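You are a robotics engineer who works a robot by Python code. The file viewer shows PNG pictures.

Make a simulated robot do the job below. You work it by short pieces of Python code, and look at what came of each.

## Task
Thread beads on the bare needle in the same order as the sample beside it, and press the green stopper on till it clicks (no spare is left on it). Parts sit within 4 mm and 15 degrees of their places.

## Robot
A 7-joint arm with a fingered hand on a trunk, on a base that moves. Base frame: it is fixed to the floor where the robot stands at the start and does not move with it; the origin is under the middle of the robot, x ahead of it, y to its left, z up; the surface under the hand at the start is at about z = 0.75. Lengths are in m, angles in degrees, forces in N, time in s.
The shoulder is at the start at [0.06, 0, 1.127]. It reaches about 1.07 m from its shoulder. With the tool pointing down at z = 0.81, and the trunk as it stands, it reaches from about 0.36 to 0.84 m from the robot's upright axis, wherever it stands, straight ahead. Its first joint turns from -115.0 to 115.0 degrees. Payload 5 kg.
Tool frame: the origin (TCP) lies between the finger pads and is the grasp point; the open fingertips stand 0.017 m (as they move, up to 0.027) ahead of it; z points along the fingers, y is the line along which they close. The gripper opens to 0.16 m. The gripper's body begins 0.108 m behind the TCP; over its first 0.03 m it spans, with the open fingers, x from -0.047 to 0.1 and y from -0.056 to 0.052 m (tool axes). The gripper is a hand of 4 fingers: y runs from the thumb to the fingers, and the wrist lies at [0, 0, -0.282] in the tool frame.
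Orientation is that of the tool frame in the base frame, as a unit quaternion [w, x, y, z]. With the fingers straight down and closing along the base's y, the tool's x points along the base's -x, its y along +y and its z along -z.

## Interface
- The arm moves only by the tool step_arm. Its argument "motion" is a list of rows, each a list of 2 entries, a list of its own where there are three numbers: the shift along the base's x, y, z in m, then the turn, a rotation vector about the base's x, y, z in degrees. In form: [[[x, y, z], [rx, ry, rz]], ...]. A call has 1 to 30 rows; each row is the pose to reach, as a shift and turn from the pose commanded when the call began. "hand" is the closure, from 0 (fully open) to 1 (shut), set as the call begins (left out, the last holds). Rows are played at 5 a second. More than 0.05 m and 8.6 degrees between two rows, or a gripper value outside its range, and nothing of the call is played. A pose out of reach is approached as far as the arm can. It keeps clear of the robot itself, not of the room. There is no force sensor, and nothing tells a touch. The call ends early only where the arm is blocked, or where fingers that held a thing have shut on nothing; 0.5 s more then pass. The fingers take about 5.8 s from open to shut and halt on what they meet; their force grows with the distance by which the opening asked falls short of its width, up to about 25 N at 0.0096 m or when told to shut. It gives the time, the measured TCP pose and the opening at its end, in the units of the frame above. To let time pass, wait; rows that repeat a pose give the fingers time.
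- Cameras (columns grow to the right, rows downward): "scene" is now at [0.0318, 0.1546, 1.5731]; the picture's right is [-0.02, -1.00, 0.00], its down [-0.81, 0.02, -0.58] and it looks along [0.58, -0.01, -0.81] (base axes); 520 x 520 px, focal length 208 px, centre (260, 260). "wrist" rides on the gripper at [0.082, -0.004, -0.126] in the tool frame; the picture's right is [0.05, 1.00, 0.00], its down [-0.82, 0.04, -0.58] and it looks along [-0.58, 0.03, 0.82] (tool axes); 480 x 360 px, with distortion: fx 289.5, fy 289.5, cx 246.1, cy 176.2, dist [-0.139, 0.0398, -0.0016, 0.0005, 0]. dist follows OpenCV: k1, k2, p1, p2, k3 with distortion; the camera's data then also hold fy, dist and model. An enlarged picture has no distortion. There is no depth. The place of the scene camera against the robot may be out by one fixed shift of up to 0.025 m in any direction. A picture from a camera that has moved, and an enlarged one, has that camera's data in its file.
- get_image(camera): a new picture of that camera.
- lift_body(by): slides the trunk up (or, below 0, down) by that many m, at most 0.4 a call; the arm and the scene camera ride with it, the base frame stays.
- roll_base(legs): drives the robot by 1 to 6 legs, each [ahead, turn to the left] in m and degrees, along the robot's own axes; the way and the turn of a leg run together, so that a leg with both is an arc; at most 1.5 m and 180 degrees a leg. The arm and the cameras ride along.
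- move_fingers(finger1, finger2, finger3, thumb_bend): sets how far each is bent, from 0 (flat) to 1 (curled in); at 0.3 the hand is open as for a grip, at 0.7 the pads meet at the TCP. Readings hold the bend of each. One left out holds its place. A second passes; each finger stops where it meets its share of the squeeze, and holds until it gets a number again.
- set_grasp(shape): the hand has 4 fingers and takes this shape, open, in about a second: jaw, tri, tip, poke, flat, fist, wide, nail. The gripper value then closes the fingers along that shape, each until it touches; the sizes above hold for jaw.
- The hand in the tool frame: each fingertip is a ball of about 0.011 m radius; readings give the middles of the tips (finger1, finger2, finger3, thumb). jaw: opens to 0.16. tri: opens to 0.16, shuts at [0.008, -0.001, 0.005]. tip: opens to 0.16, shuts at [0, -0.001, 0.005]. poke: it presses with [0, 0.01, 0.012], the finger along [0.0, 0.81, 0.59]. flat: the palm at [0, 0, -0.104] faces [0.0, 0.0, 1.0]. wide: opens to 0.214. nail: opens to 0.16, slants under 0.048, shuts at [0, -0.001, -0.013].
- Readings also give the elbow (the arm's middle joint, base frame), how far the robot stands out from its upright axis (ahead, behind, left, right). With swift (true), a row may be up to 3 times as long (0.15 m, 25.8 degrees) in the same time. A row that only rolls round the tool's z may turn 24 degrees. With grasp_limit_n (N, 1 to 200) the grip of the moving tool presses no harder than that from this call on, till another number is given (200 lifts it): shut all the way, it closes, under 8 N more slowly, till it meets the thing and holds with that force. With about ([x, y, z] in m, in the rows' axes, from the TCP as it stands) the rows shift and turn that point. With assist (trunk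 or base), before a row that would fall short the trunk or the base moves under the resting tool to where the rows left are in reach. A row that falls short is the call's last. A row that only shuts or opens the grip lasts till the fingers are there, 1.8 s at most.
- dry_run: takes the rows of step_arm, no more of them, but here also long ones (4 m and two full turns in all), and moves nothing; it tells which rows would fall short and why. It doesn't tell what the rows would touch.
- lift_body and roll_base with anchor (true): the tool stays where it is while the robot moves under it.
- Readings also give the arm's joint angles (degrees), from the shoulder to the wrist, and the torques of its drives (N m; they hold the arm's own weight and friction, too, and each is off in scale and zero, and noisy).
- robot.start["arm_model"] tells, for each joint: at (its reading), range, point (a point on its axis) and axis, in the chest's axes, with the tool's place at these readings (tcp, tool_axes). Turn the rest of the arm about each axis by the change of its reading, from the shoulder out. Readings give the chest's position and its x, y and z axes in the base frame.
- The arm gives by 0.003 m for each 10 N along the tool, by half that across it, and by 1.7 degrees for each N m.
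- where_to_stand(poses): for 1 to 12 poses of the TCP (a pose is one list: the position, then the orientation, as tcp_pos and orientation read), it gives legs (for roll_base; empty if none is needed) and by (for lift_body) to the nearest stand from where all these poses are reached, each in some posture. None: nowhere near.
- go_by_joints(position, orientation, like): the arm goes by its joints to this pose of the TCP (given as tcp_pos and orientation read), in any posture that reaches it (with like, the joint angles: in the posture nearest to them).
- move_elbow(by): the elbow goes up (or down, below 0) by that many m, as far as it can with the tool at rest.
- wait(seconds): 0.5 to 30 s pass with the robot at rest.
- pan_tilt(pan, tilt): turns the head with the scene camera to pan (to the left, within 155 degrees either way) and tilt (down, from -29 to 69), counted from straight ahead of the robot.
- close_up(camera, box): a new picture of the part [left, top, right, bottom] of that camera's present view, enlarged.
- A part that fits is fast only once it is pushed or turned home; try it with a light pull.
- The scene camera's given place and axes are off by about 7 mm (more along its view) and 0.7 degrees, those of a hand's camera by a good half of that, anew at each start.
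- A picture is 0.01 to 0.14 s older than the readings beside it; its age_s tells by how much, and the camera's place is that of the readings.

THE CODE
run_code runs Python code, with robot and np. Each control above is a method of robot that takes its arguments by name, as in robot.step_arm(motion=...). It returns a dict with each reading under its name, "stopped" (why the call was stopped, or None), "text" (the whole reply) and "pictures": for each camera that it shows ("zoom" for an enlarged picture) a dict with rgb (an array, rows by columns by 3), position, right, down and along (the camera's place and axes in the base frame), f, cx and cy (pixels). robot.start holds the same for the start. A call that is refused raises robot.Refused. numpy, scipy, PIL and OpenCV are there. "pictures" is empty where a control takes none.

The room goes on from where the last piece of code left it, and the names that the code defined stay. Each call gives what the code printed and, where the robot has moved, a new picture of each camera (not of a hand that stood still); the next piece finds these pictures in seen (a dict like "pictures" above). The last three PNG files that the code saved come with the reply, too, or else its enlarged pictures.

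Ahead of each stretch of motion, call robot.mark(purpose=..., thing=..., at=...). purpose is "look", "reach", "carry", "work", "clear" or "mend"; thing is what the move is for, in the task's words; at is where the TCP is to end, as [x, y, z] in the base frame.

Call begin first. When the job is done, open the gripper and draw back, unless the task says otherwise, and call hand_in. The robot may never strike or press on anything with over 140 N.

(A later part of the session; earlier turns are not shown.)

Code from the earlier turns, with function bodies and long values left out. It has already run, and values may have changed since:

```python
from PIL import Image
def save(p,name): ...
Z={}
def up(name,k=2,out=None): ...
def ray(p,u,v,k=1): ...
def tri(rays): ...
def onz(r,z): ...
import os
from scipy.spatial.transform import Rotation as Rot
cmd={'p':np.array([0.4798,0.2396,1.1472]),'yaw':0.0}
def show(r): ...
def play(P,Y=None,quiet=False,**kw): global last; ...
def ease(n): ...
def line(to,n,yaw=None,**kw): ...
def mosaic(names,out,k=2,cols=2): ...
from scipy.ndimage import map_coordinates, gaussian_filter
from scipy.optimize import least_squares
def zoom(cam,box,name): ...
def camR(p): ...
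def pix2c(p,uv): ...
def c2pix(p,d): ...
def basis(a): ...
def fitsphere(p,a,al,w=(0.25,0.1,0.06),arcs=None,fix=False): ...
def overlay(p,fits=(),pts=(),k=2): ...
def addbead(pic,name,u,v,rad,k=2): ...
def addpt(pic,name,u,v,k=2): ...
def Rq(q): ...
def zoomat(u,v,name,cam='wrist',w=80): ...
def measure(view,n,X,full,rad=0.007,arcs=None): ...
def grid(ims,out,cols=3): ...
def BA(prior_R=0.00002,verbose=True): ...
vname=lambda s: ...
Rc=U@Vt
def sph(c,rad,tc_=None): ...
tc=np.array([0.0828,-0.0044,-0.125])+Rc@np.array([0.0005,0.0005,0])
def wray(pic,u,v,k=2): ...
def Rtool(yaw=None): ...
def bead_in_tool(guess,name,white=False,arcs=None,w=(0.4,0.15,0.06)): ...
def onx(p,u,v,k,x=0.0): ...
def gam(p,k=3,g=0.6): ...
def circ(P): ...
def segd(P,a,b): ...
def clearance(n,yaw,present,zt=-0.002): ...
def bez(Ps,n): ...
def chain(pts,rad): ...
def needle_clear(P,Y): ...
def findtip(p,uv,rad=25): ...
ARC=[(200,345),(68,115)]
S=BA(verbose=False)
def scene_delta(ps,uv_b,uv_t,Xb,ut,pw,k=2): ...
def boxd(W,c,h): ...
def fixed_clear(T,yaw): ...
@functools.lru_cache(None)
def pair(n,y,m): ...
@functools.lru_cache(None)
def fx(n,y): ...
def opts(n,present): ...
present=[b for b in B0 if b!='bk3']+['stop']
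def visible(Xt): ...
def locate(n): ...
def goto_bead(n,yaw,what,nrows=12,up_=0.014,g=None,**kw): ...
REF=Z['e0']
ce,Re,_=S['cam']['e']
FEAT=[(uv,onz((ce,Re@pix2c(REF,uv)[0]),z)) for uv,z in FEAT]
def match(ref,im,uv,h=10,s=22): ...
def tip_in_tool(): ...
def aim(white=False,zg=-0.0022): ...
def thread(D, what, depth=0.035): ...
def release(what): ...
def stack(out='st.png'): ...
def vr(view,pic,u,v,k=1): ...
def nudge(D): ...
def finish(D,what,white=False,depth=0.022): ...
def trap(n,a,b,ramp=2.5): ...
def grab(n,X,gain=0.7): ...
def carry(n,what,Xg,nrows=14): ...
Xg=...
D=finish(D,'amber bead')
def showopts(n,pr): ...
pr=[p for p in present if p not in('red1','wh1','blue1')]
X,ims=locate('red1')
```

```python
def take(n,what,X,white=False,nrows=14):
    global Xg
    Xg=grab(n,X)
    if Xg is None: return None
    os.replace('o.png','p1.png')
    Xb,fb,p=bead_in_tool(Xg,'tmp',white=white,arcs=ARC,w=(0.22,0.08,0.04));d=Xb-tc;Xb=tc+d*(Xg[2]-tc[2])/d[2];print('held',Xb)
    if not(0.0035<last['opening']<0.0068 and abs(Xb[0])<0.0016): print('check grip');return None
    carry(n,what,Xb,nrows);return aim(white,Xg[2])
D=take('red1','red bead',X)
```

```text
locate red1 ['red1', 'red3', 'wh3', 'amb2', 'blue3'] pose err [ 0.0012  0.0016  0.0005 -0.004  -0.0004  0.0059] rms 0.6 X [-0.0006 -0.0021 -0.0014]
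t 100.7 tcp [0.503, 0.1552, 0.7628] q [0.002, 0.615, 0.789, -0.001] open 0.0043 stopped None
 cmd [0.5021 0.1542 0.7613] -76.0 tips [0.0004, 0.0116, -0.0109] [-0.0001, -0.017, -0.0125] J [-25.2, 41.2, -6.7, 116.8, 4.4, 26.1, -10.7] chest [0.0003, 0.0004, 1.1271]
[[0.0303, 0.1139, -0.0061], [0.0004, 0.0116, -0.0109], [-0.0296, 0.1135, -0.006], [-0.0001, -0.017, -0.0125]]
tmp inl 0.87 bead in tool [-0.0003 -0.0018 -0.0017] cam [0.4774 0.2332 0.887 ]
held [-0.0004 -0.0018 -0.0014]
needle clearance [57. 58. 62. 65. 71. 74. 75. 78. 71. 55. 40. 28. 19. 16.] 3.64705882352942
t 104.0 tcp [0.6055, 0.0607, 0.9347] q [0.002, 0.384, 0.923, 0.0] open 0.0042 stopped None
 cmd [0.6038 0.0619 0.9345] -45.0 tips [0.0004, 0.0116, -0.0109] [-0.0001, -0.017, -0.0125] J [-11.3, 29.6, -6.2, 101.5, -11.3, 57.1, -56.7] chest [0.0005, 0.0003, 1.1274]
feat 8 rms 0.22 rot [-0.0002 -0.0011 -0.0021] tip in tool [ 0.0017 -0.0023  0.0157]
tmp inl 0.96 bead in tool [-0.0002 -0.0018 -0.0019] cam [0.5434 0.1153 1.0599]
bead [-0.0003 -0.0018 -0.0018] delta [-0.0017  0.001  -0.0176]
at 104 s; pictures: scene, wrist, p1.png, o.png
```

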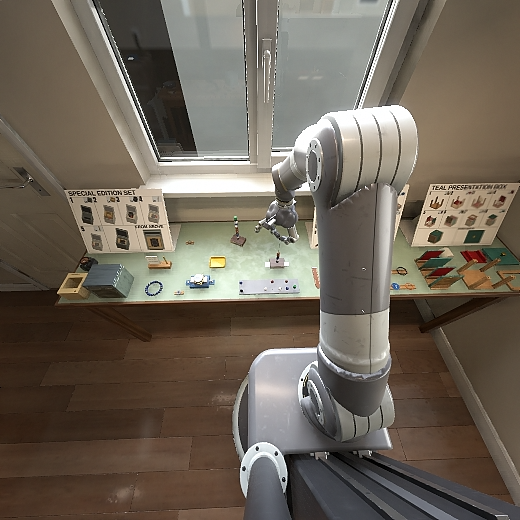

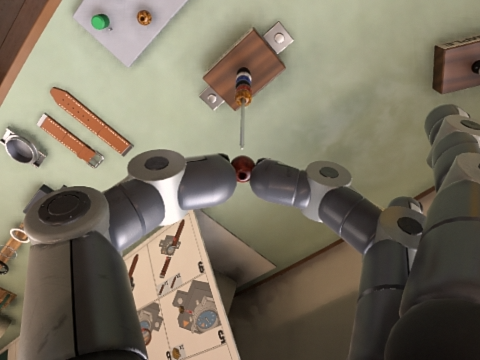

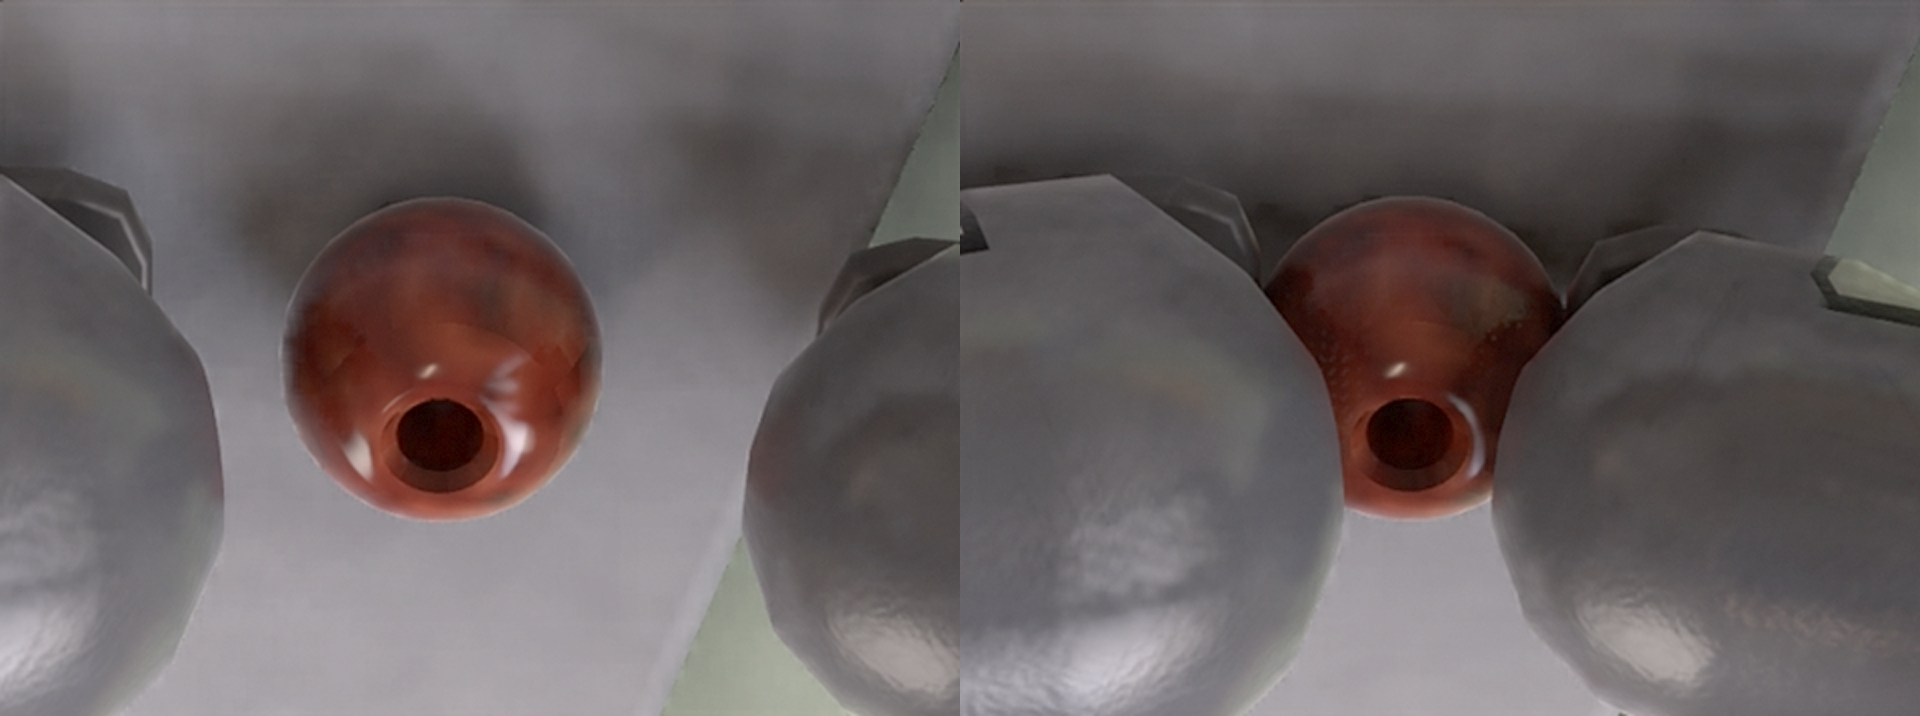

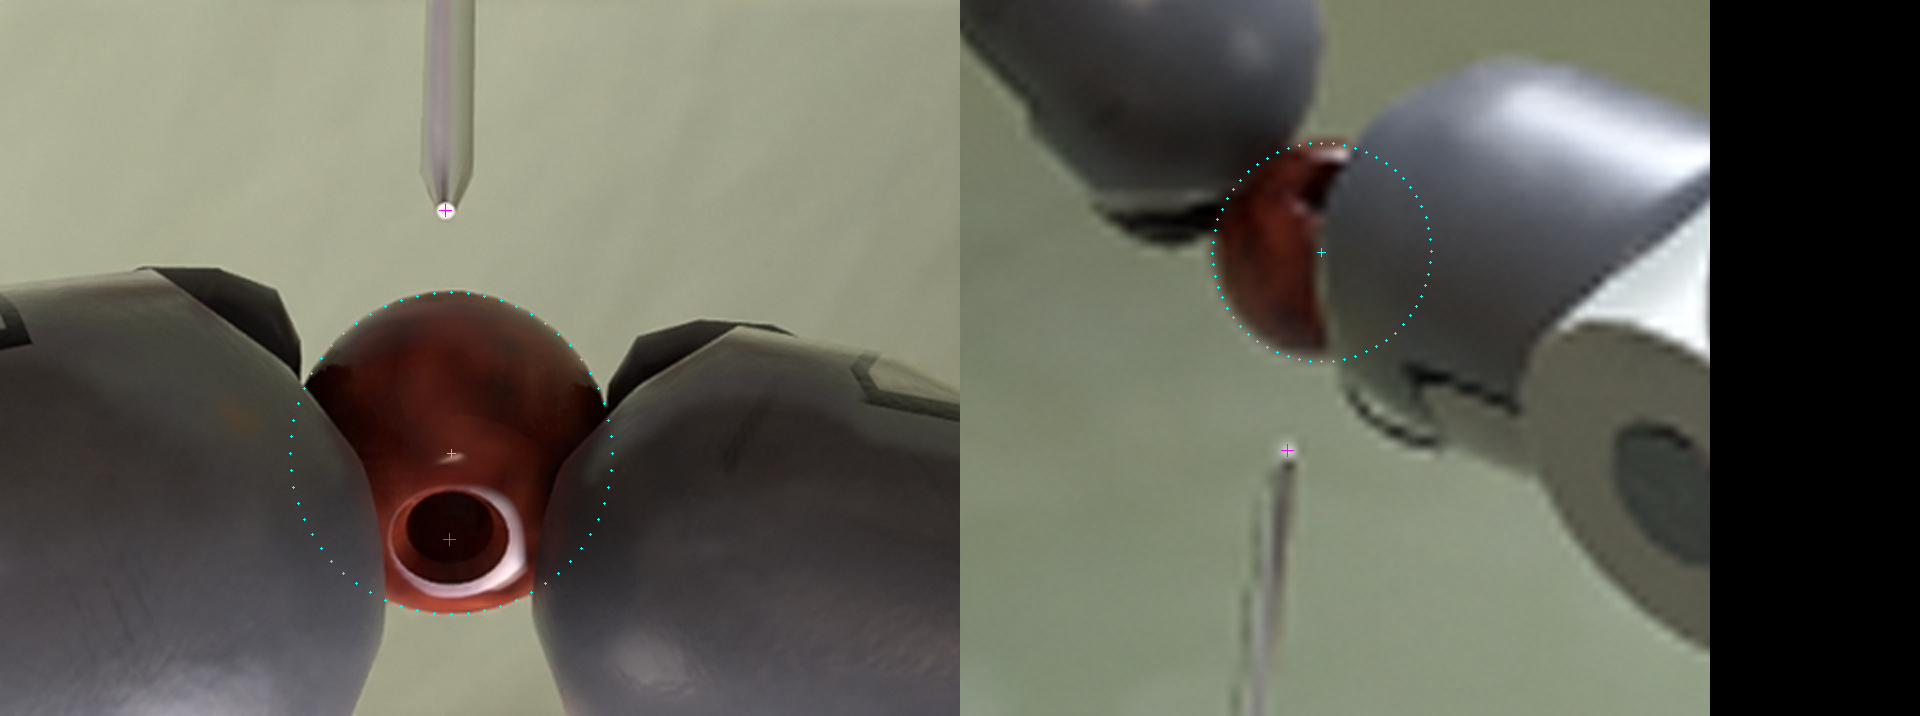

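```python
def finish(D,what,white=False,depth=0.022):
    if np.hypot(D[0],D[1]+0.0004)>0.0012:
        nudge(D*[0.8,0.8,1]+[0,0.0002,0]);D=aim(white,Xg[2]);os.replace('o.png','o1.png')
    if np.hypot(D[0],D[1]+0.0002)>0.0013: print('still off');return D
    thread(D*[0.8,0.8,1]+[0,0.0003,0],what,depth);return D
D=finish(D,'red bead')
showopts('wh1',present)
```

```text
feat 8 rms 3.09 rot [0.0358 0.0247 0.0061] tip in tool [0.0051 0.0003 0.0166]
tmp inl 0.96 bead in tool [-0.0002 -0.0018 -0.002 ] cam [0.5404 0.1176 1.0568]
bead [-0.0003 -0.0018 -0.0018] delta [-0.0028  0.0058 -0.0182]
still off
wh1 -83:20.5/19.6/39|29/-3/2/25 -79:22.2/21.9/41|37/5/1/22 -75:23.9/24.2/44|46/11/2/19 -71:25.4/26.4/47|54/18/5/16 -67:26.9/28.6/40|61/26/11/13 -63:28.1/30.8/34|68/32/18/8 -59:29.2/32.9/27|66/38/24/3 -55:30.1/33.0/20|62/45/31/-2
at 105 s; pictures: scene, wrist, o1.png
```

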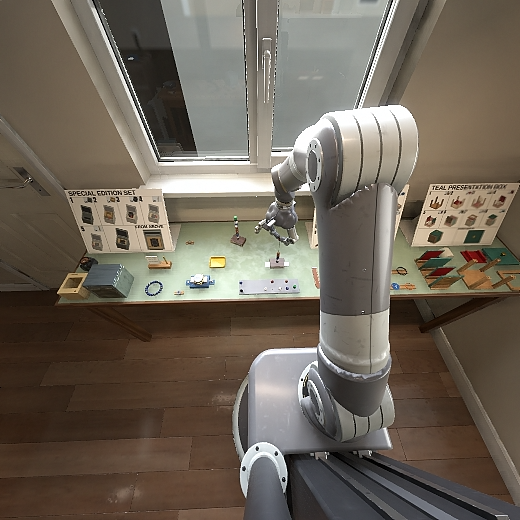

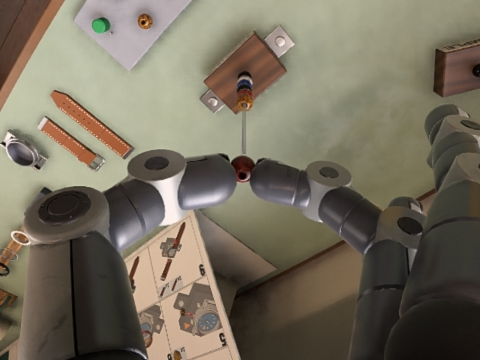

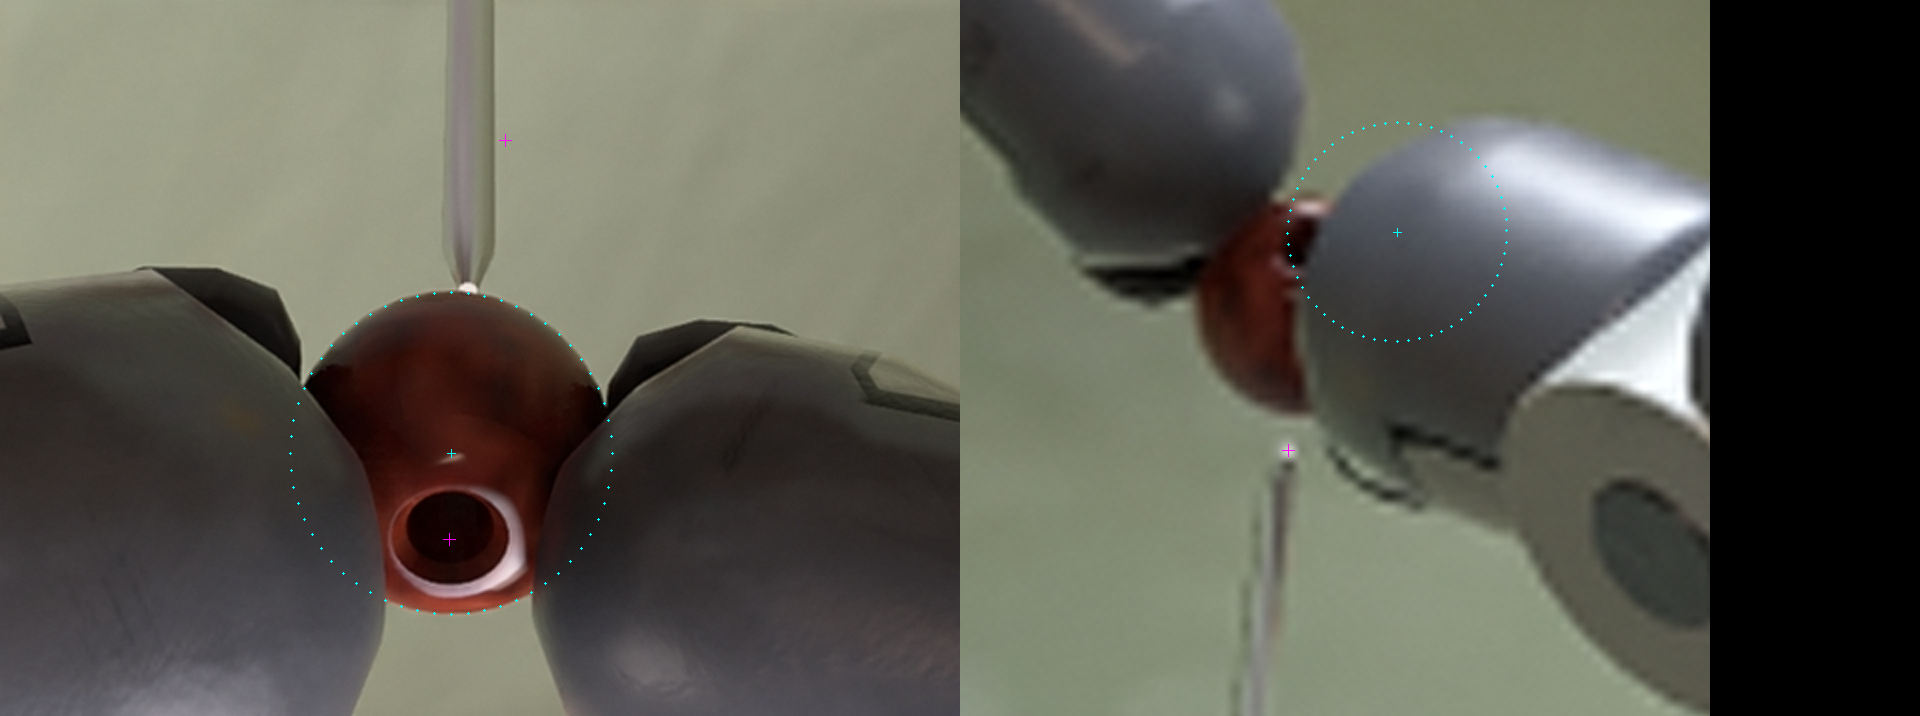

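```python
def tip_in_tool(ut=None):
    pw=zoom('wrist',[205,131,285,191],'tw')
    if ut is None: ut=findtip(pw,(235,115),rad=55)
    pe=zoom('wrist',[165,40,325,160],'te');ob=[(S['tip'],pix2c(pw,ut)[0],3000)]
    for uv,Xw in FEAT:
        q,sc=match(REF['rgb'],pe['rgb'],uv)
        if sc>0.85: ob.append((Xw,pix2c(pe,q)[0],pe['f']/0.25))
    def F(x):
        R=Rot.from_rotvec(x[3:]).as_matrix()@Re;res=[x[3:]/0.005]
        for Xw,a,w in ob: d=R.T@(Xw-ce-x[:3]);res.append((d/np.linalg.norm(d)-a)*w)
        return np.concatenate(res)
    o=least_squares(F,np.zeros(6),x_scale=0.001,loss='soft_l1');x=o.x;R=Rot.from_rotvec(x[3:]).as_matrix()@Re
    Xt=tc+Rc@R.T@(S['tip']-ce-x[:3]);print('feat',len(ob),'rms',round(o.fun.std(),2),'rot',x[3:],'tip in tool',Xt,ut)
    return Xt,R@Rc.T,pw,ut
D=aim(False,Xg[2]);os.replace('o.png','o1.png')
if np.hypot(D[0],D[1])<0.0013: thread(D*[0.8,0.8,1]+[0,0.0002,0],'red bead',0.022)
```

```text
feat 8 rms 0.56 rot [ 0.0002 -0.0016 -0.0024] tip in tool [-0.0014 -0.0011  0.014 ] [233.7941 143.5153]
tmp inl 0.96 bead in tool [-0.0002 -0.0018 -0.002 ] cam [0.5404 0.1176 1.0568]
bead [-0.0003 -0.0018 -0.0018] delta [ 0.0014 -0.0004 -0.0158]
at 105 s; pictures: o1.png
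```

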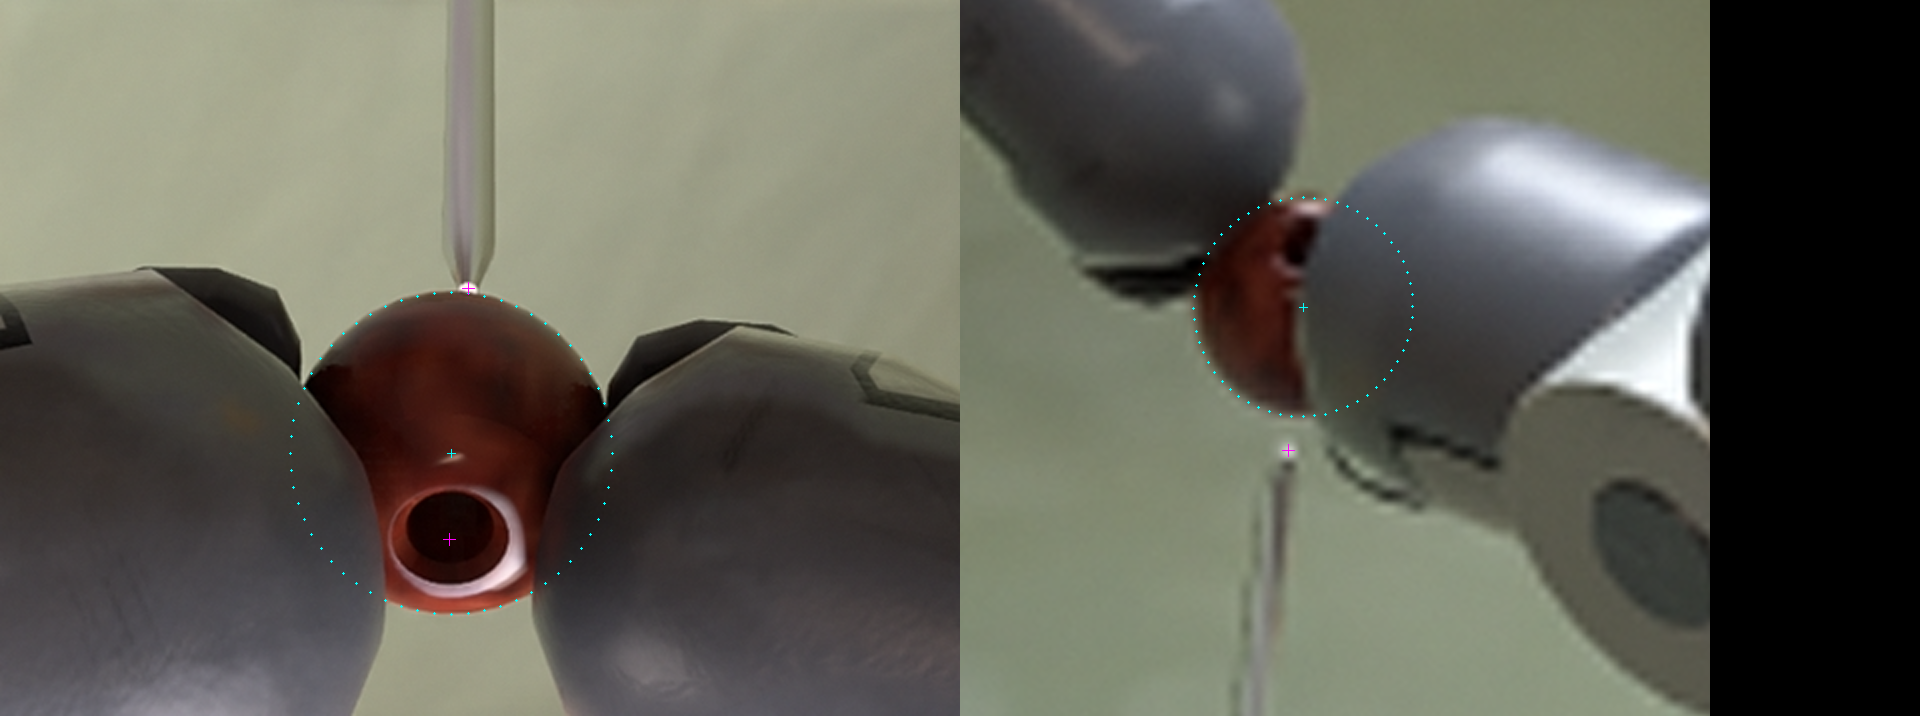

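```python
print('given rot rel',Rot.from_matrix(camR(Z['te'])@camR(REF).T).as_rotvec())
def hidden_tip(prev):
    # prev: (given camera axes, measured camera axes) at the last view that showed the tip
    pe=zoom('wrist',[165,40,325,160],'te');ob=[]
    for uv,Xw in FEAT:
        q,sc=match(REF['rgb'],pe['rgb'],uv,s=34)
        if sc>0.85: ob.append((Xw,pix2c(pe,q)[0],pe['f']/0.25))
    R0=camR(pe)@prev[0].T@prev[1]
    pw=zoom('wrist',[205,131,285,191],'tw');g=gaussian_filter(pw['rgb'][30:70].astype(float).mean(0),(0.8,0));e=np.linalg.norm(np.gradient(g,axis=0),axis=1)
    sc=[(min(e[i],e[i+w]),i+w/2) for i in range(190,245) for w in (24,25,26,27)];un=max(sc)[1];an=pix2c(pw,[un,50])[0]
    def F(x):
        R=Rot.from_rotvec(x[3:]).as_matrix()@R0;res=[x[3:]/0.001];c=ce+x[:3]
        for Xw,a,w in ob: d=R.T@(Xw-c);res.append((d/np.linalg.norm(d)-a)*w)
        n=np.cross(R@an,[0,0,1]);res.append([n@(S['tip']-c)/np.linalg.norm(n)/0.0001])
        return np.concatenate(res)
    o=least_squares(F,np.zeros(6),x_scale=0.001,loss='soft_l1');x=o.x;R=Rot.from_rotvec(x[3:]).as_matrix()@R0
    Xt=tc+Rc@R.T@(S['tip']-ce-x[:3]);print('hidden: feat',len(ob),'rms',round(o.fun.std(),2),'un',un,'tip in tool',Xt);return Xt
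def enter(D,what,white=False,inside=0.0032):
    Xt,Rt,pw,ut=tip_in_tool();global PREV;PREV=(camR(pw),Rt@Rc)
    p0=cmd['p'];gap=-D[2]-0.00635;c=D*[0.75,0.75,0]+[0,0.0002,0]
    robot.mark(purpose='carry',thing=what,at=list(map(float,p0+c+[0,0,D[2]-0.02])))
    r=play([p0+c-[0,0,gap-0.0045],p0+c-[0,0,gap+inside]]);print(r['joint torques'])
    Xt=hidden_tip(PREV);Xb,fb,p=bead_in_tool([0,-0.0015,-0.0022],'tmp',white=white,arcs=ARC,w=(0.22,0.08,0.04))
    ps=zoom('scene',[266,227,294,255],'s6');pw=Z['tw']
    grid([overlay(pw,[fb],[c2pix(pw,Rc.T@(Xb-[0,0,0.00645]-tc))]),overlay(ps,[],[],k=4)[640:1356,700:1450]],'o.png')
    return Xt,Xb
def slide(Xt,Xb,what,depth=0.02):
    d=Rtool()@(Xt-Xb);to=cmd['p']+[0.5*d[0],0.5*d[1],d[2]-depth]
    robot.mark(purpose='carry',thing=what,at=list(map(float,to)))
    r=line(to,3);print(r['joint torques'])
    Image.fromarray(gam(zoom('wrist',[185,139,305,229],'tmp2'),2,0.8)).save('p2.png')
Xt,Xb=enter(D,'red bead')
```

```text
given rot rel [ 0.0026 -0.0031 -0.0039]
feat 8 rms 0.56 rot [ 0.0002 -0.0016 -0.0024] tip in tool [-0.0014 -0.0011  0.014 ] [233.8123 143.5231]
t 105.5 tcp [0.6031, 0.0626, 0.9218] q [0.002, 0.385, 0.923, 0.0] open 0.0042 stopped None
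 cmd [0.6035 0.0628 0.9205] -45.0 tips [0.0004, 0.0116, -0.0109] [-0.0001, -0.017, -0.0125] J [-11.4, 30.6, -6.0, 102.3, -10.5, 54.9, -55.8] chest [0.0001, 0.0003, 1.1274]
[2.14, -22.74, -0.39, -10.5, 0.43, 0.01, 0.3]
hidden: feat 7 rms 0.66 un 223.5 tip in tool [-0.0019 -0.0022  0.0024]
tmp inl 0.96 bead in tool [-0.0003 -0.0018 -0.0019] cam [0.54   0.1176 1.0465]
at 105 s; pictures: scene, wrist, o.png
```

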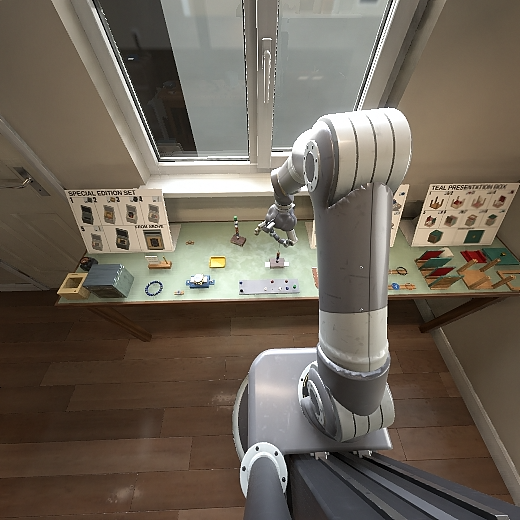

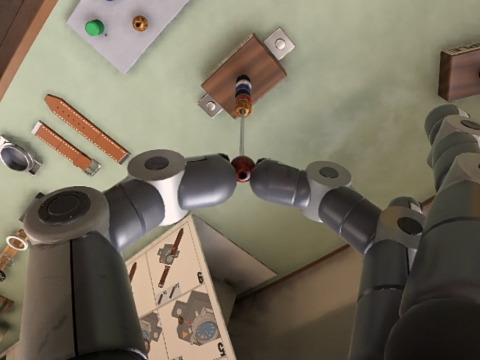

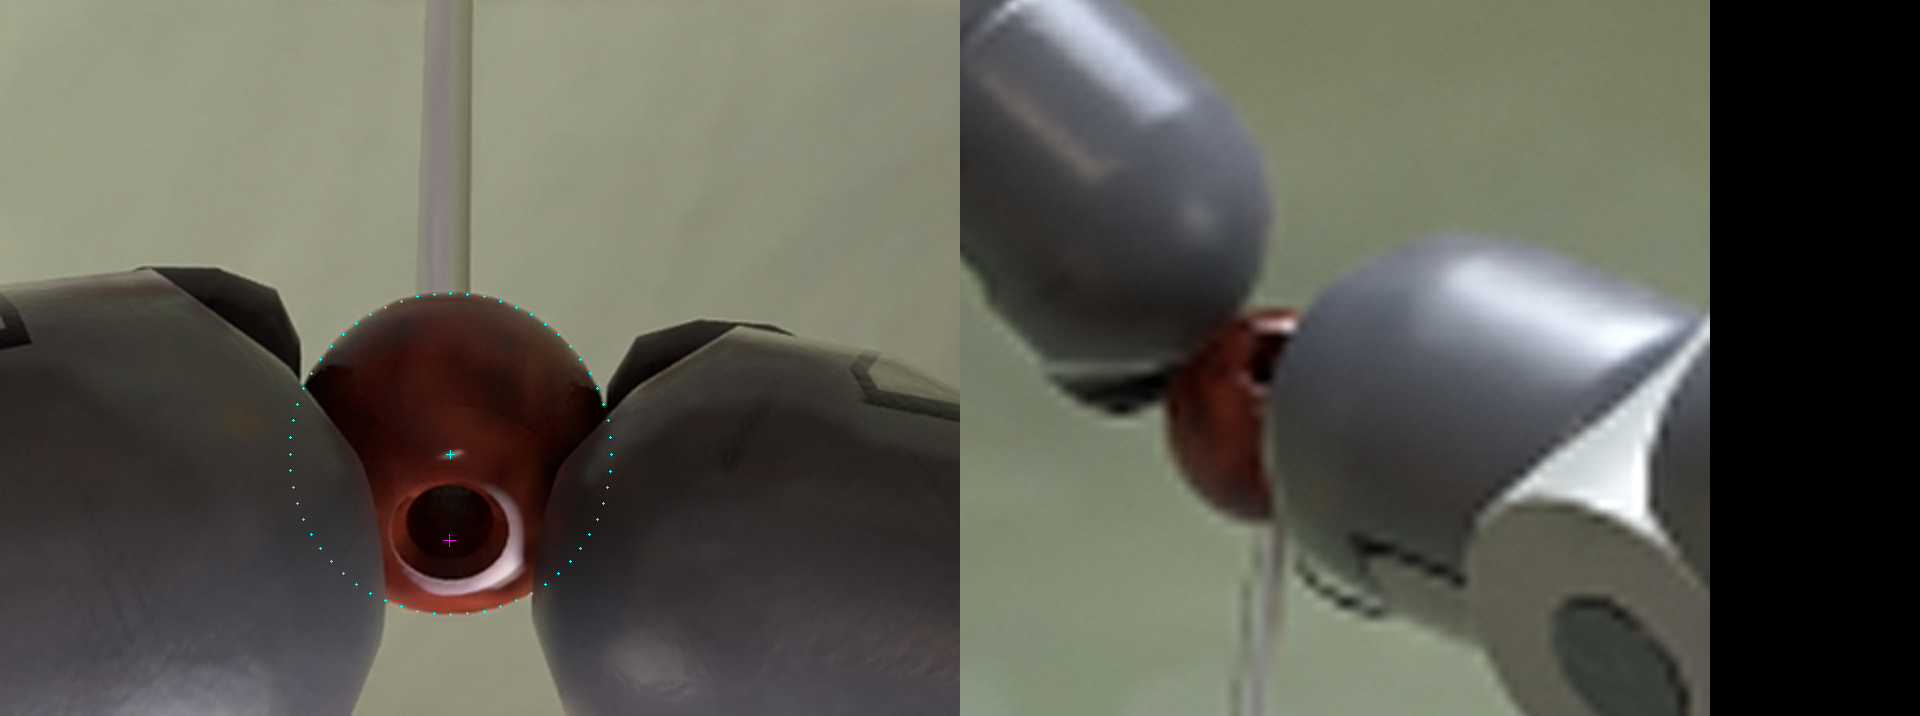

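```python
def slide(Xt,Xb,what,depth=0.02):
    d=Rtool()@(Xt-Xb);p0=cmd['p']+[0.8*d[0],0.8*d[1],0];dz=d[2]-depth
    P=[p0+[0,0,z] for z in (-0.0015,0.3*dz,0.72*dz,dz)]
    robot.mark(purpose='carry',thing=what,at=list(map(float,P[-1])))
    r=play(P);print(r['joint torques'])
    Image.fromarray(gam(zoom('wrist',[185,139,305,229],'tmp2'),2,0.8)).save('p2.png')
slide(Xt,Xb,'red bead')
```

```text
t 106.7 tcp [0.6051, 0.0633, 0.8978] q [0.002, 0.384, 0.923, 0.0] open 0.0038 stopped None
 cmd [0.6042 0.0616 0.8963] -45.0 tips [0.0004, 0.0116, -0.0109] [-0.0001, -0.017, -0.0125] J [-11.0, 32.9, -5.6, 102.7, -9.4, 51.7, -55.1] chest [0.0003, 0.0003, 1.1274]
[1.69, -24.65, -0.65, -9.2, 0.25, -0.04, 0.37]
at 107 s; pictures: scene, wrist, p2.png
```

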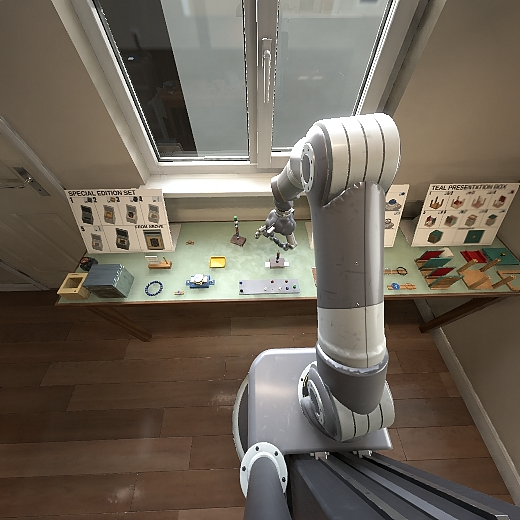

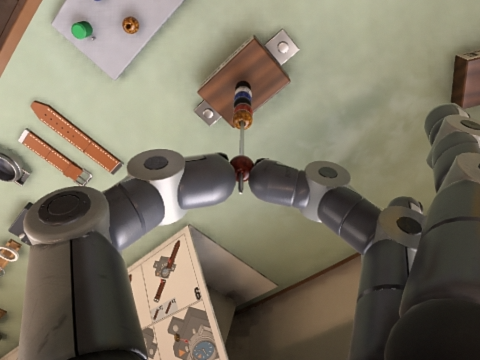

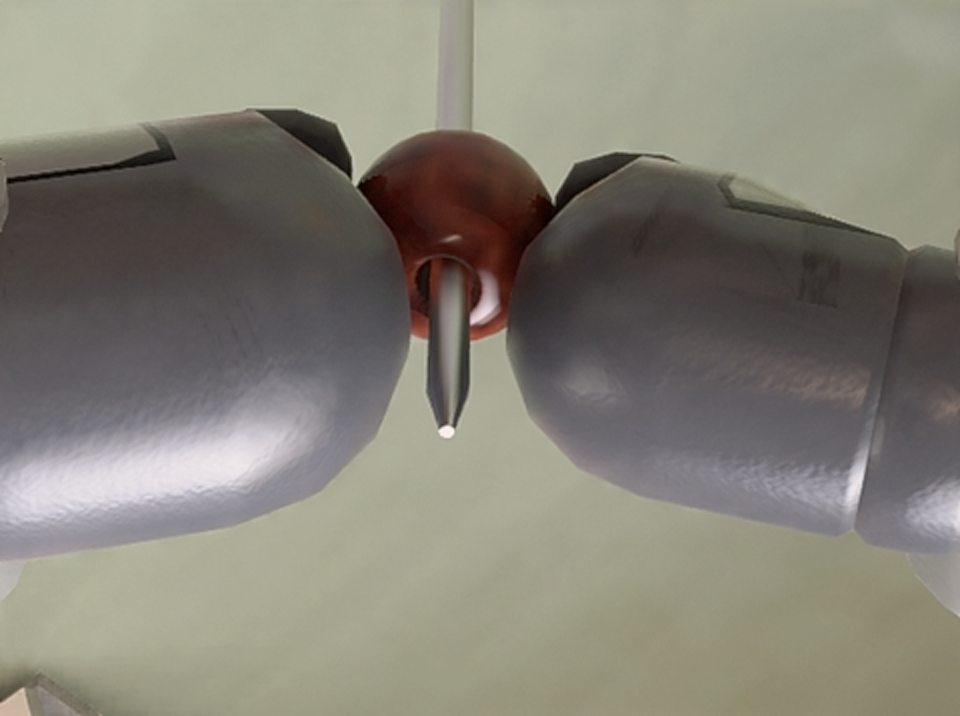

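```python
OFF=np.array([0.0016,0.0006,-0.0002])
release('red bead')
r=goto_bead('wh1',-60,'white bead')
X,ims=locate('wh1');grid(ims,'p1.png',4)
```

```text
needle clearance [-4. -2.  9. 28. 50. 61. 66. 72. 75. 75. 75. 74.] dyaw 2.62568695298188
t 110.9 tcp [0.4647, 0.1239, 0.7728] q [-0.001, 0.5, 0.866, -0.001] open 0.0206 stopped None
 cmd [0.4657 0.1228 0.7753] -60.0 tips [-0.0003, 0.0214, -0.011] [-0.0001, -0.0241, -0.0142] J [-21.4, 36.4, -4.8, 125.2, 3.1, 21.8, -26.2] chest [0.0004, 0.0005, 1.1274]
locate wh1 ['wh1', 'red3', 'wh3', 'blue3', 'amb2'] pose err [-0.0018  0.001  -0.0019 -0.0024  0.0004  0.0054] rms 0.59 X [-0.0018 -0.0003  0.0101]
at 111 s; pictures: scene, wrist, p1.png
```

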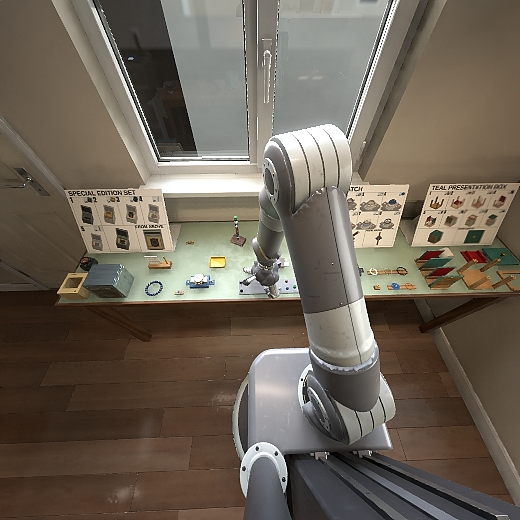

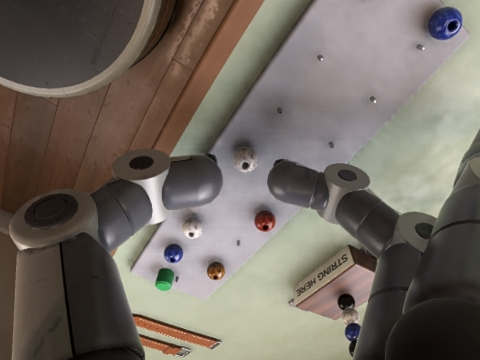

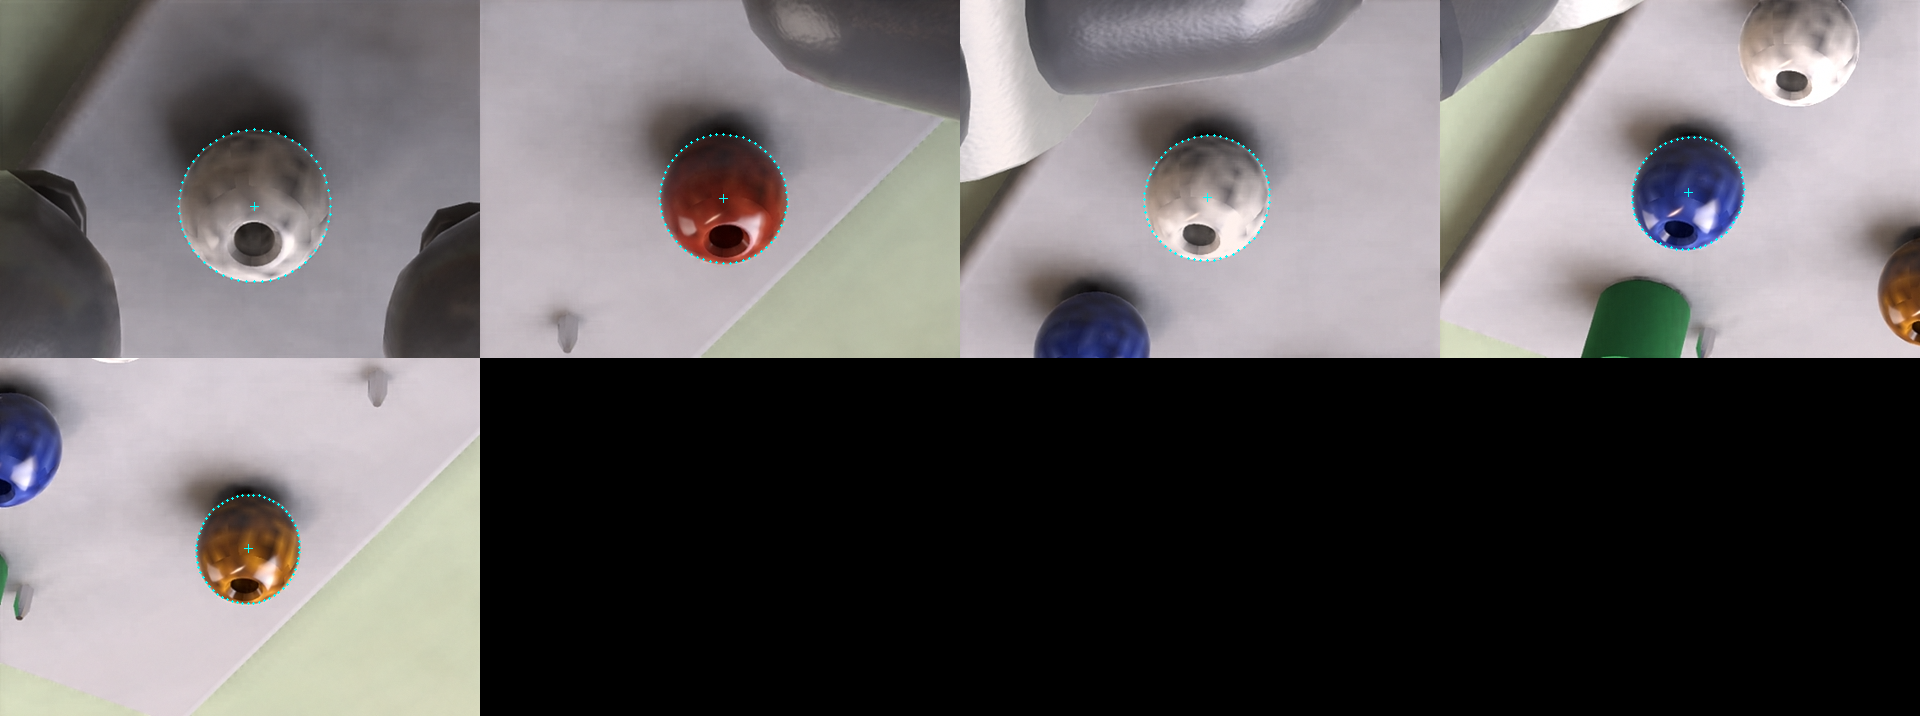

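```python
HOV=np.array([0.6039,0.0619,0.9340])
D=take('wh1','white bead',X+[0,0,0.0006],white=True)
```

```text
locate wh1 ['wh1', 'red3', 'wh3', 'blue3', 'amb2'] pose err [-0.0008  0.0011 -0.001  -0.0022 -0.0003  0.006 ] rms 0.49 X [-0.0002 -0.002  -0.0016]
t 113.4 tcp [0.466, 0.1236, 0.7628] q [0.0, 0.498, 0.867, -0.001] open 0.0053 stopped None
 cmd [0.467  0.1221 0.7626] -60.0 tips [-0.0001, 0.0117, -0.0108] [0.0003, -0.0185, -0.0145] J [-20.8, 38.2, -4.3, 124.5, 3.6, 20.4, -26.2] chest [0.0003, 0.0003, 1.1274]
[[0.0297, 0.1123, -0.0033], [-0.0001, 0.0117, -0.0108], [-0.0304, 0.1135, -0.0061], [0.0003, -0.0185, -0.0145]]
tmp inl 0.95 bead in tool [-0.0002 -0.0024 -0.0019] cam [0.4204 0.1913 0.8874]
held [-0.0003 -0.0024 -0.0016]
needle clearance [70. 71. 73. 76. 77. 74. 70. 68. 68. 53. 39. 28. 19. 16.] 1.764705882352942
t 116.7 tcp [0.6057, 0.0622, 0.9341] q [-0.001, 0.382, 0.924, 0.001] open 0.0052 stopped None
 cmd [0.6038 0.062  0.934 ] -45.0 tips [-0.0001, 0.0117, -0.0108] [0.0003, -0.0185, -0.0145] J [-11.8, 29.9, -7.0, 101.3, -10.4, 57.4, -57.9] chest [0.0003, 0.0003, 1.1274]
feat 6 rms 0.34 rot [0.0045 0.0029 0.0022] tip in tool [ 0.001  -0.0025  0.0152] [219.7932 113.994 ]
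tmp inl 0.93 bead in tool [-0.0006 -0.0023 -0.0011] cam [0.5433 0.1143 1.0598]
bead [-0.0002 -0.0023 -0.0017] delta [-0.001   0.0007 -0.0169]
at 117 s; pictures: scene, wrist, p1.png, o.png
```

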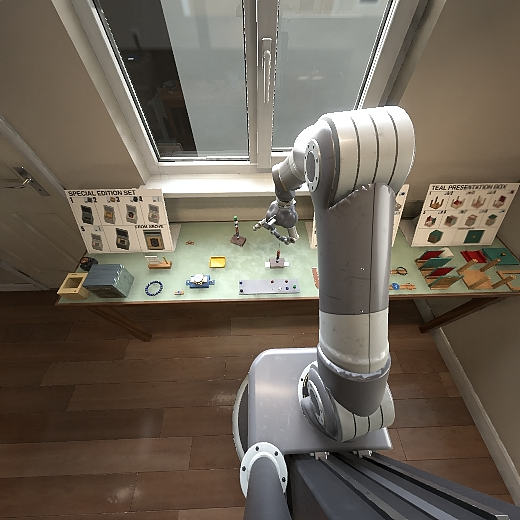

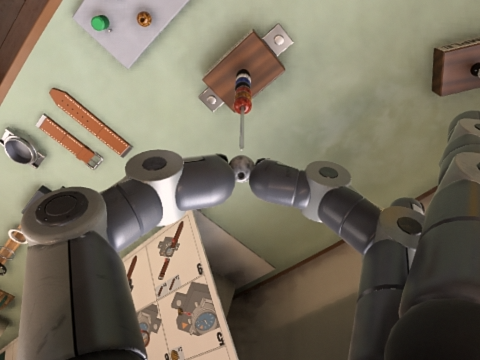

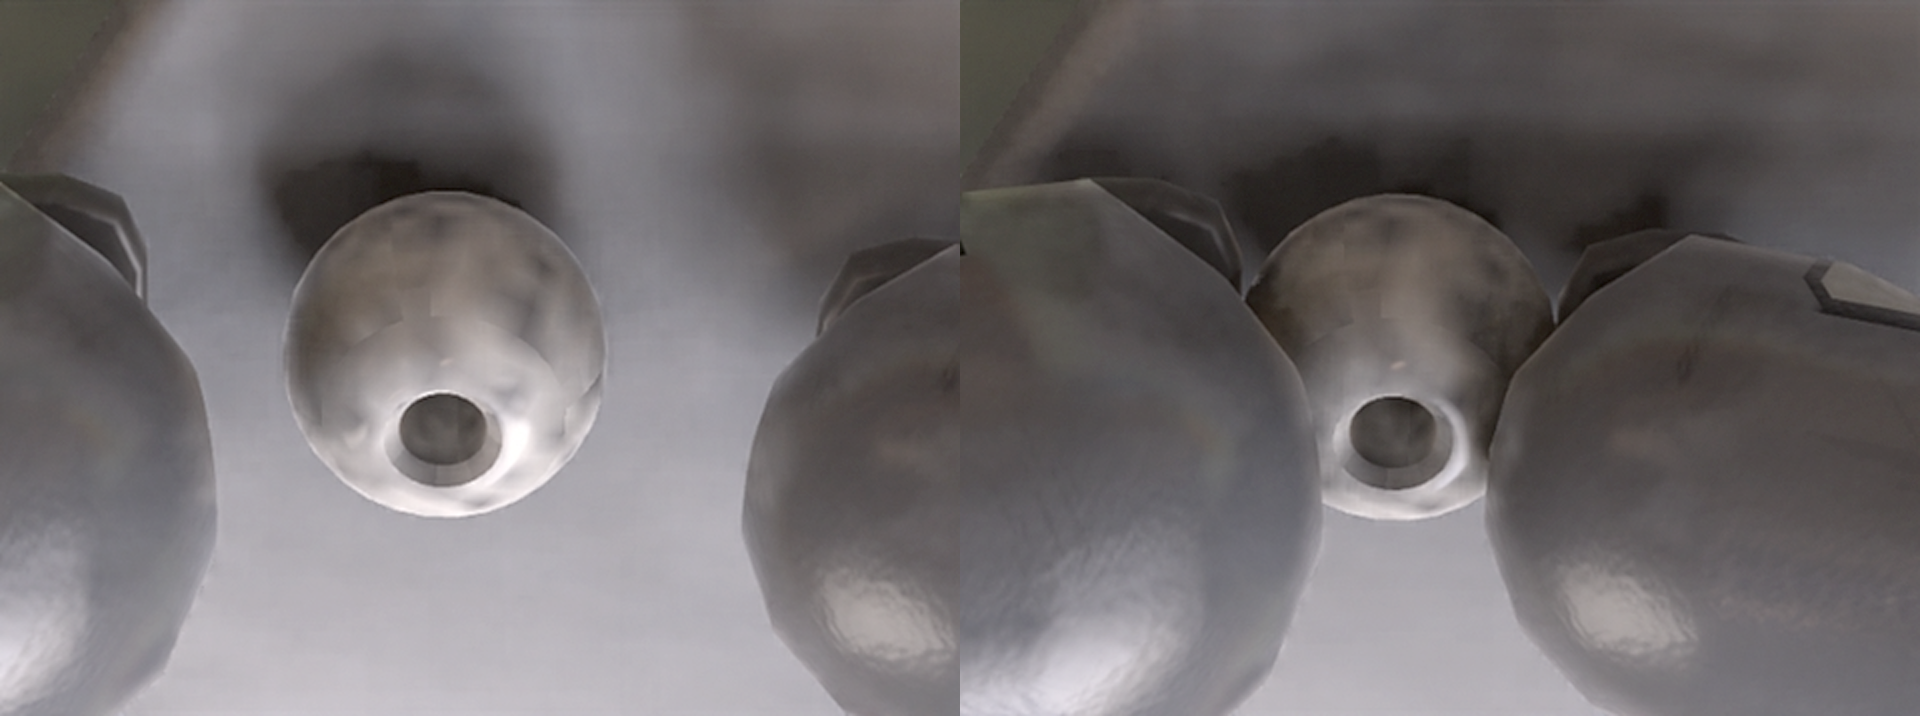

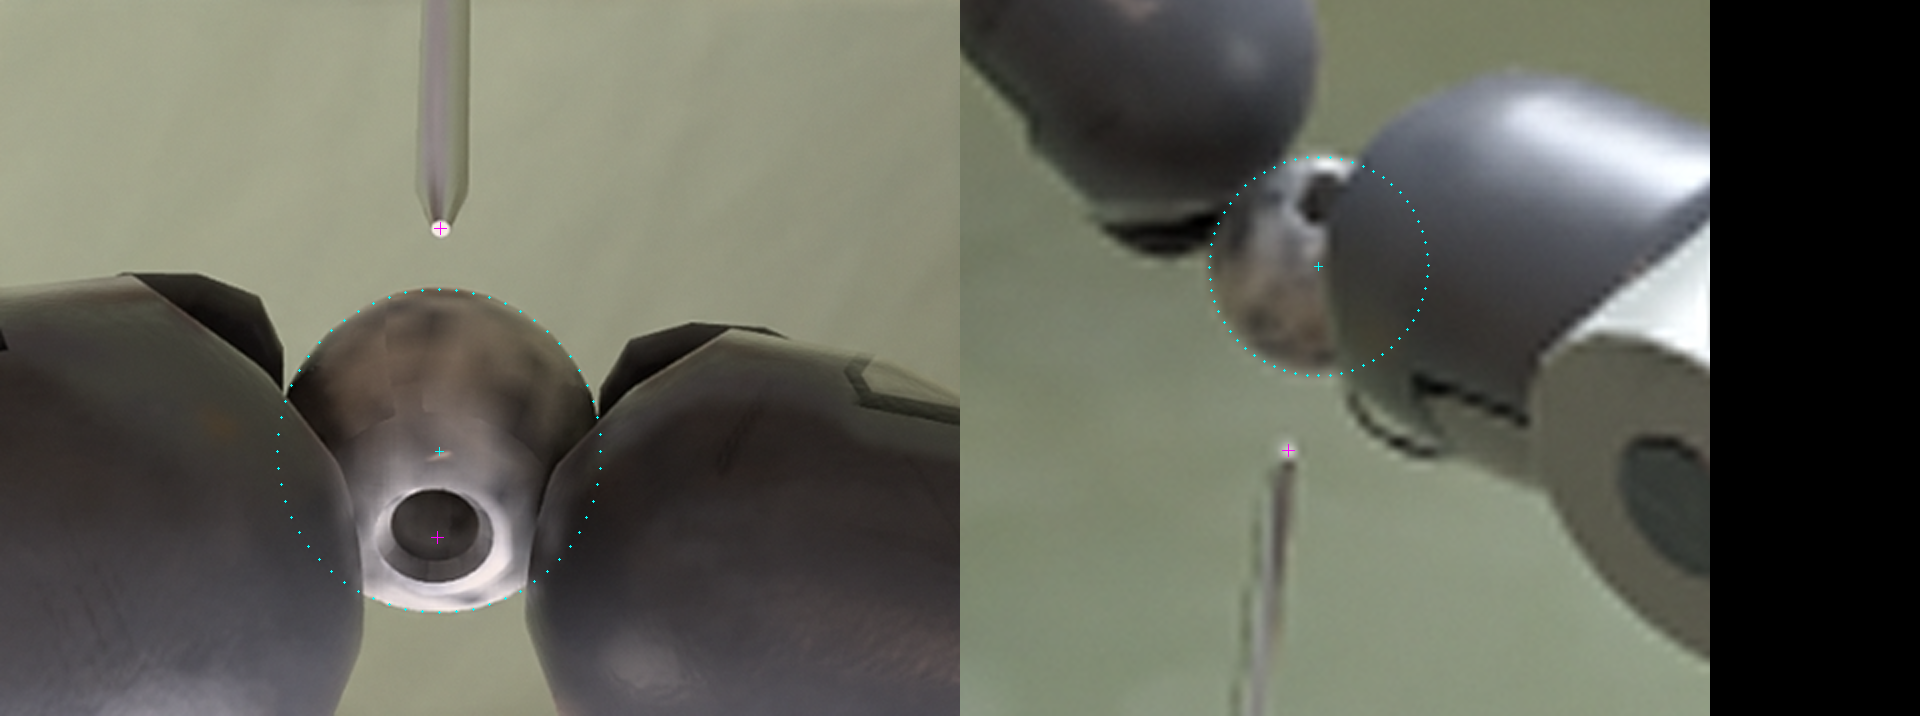

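```python
def enter(D,what,white=False,inside=0.0032,c=None):
    Xt,Rt,pw,ut=tip_in_tool();global PREV;PREV=(camR(pw),Rt@Rc)
    p0=cmd['p'];gap=-D[2]-0.00635;c=D*[0.65,0.65,0] if c is None else np.array([c[0],c[1],0])
    robot.mark(purpose='carry',thing=what,at=list(map(float,p0+c+[0,0,D[2]-0.02])))
    r=play([p0+c-[0,0,gap-0.0045],p0+c-[0,0,gap+inside]]);print(r['joint torques'])
    Xt=hidden_tip(PREV);Xb,fb,p=bead_in_tool([0,-0.0015,-0.0022],'tmp',white=white,arcs=ARC,w=(0.22,0.08,0.04))
    d=Xb-tc;Xb=tc+d*(Xg[2]-0.0002-tc[2])/d[2];print('bead',Xb,'tip-bead',Xt-Xb)
    ps=zoom('scene',[266,227,294,255],'s6');pw=Z['tw']
    grid([overlay(pw,[fb],[c2pix(pw,Rc.T@(Xb-[0,0,0.00645]-tc))]),overlay(ps,[],[],k=4)[640:1356,700:1450]],'o.png')
    return Xt,Xb
def inside(Xt,Xb): d=Xt-Xb; return np.hypot(d[0],d[1])<0.0015 and d[2]<0.005
Xt,Xb=enter(D,'white bead',True,c=(-0.0004,0.0004))
if inside(Xt,Xb): slide(Xt,Xb,'white bead')
```

```text
feat 6 rms 0.33 rot [0.0045 0.0029 0.0022] tip in tool [ 0.001  -0.0025  0.0152] [219.8015 114.0014]
t 117.5 tcp [0.6031, 0.0626, 0.9212] q [-0.002, 0.383, 0.924, 0.002] open 0.0052 stopped None
 cmd [0.6034 0.0624 0.9202] -45.0 tips [-0.0001, 0.0117, -0.0108] [0.0003, -0.0185, -0.0145] J [-11.8, 30.9, -6.8, 102.1, -9.7, 55.3, -57.2] chest [0.0002, 0.0003, 1.1274]
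[1.77, -23.96, -1.02, -9.68, 0.32, 0.0, 0.41]
hidden: feat 6 rms 0.44 un 229.0 tip in tool [-0.0009 -0.0017  0.0014]
tmp inl 0.98 bead in tool [-0.0006 -0.0023 -0.0011] cam [0.5407 0.1155 1.0455]
bead [-0.0001 -0.0023 -0.0018] tip-bead [-0.0007  0.0006  0.0032]
t 118.5 tcp [0.6048, 0.0624, 0.8965] q [-0.001, 0.382, 0.924, 0.002] open 0.0051 stopped None
 cmd [0.6042 0.0623 0.897 ] -45.0 tips [-0.0001, 0.0117, -0.0108] [0.0003, -0.0185, -0.0145] J [-11.5, 33.1, -6.4, 102.5, -8.5, 52.2, -56.5] chest [0.0003, 0.0003, 1.1274]
[1.89, -24.08, -0.76, -9.31, 0.26, 0.04, 0.36]
at 119 s; pictures: scene, wrist, o.png, p2.png
```

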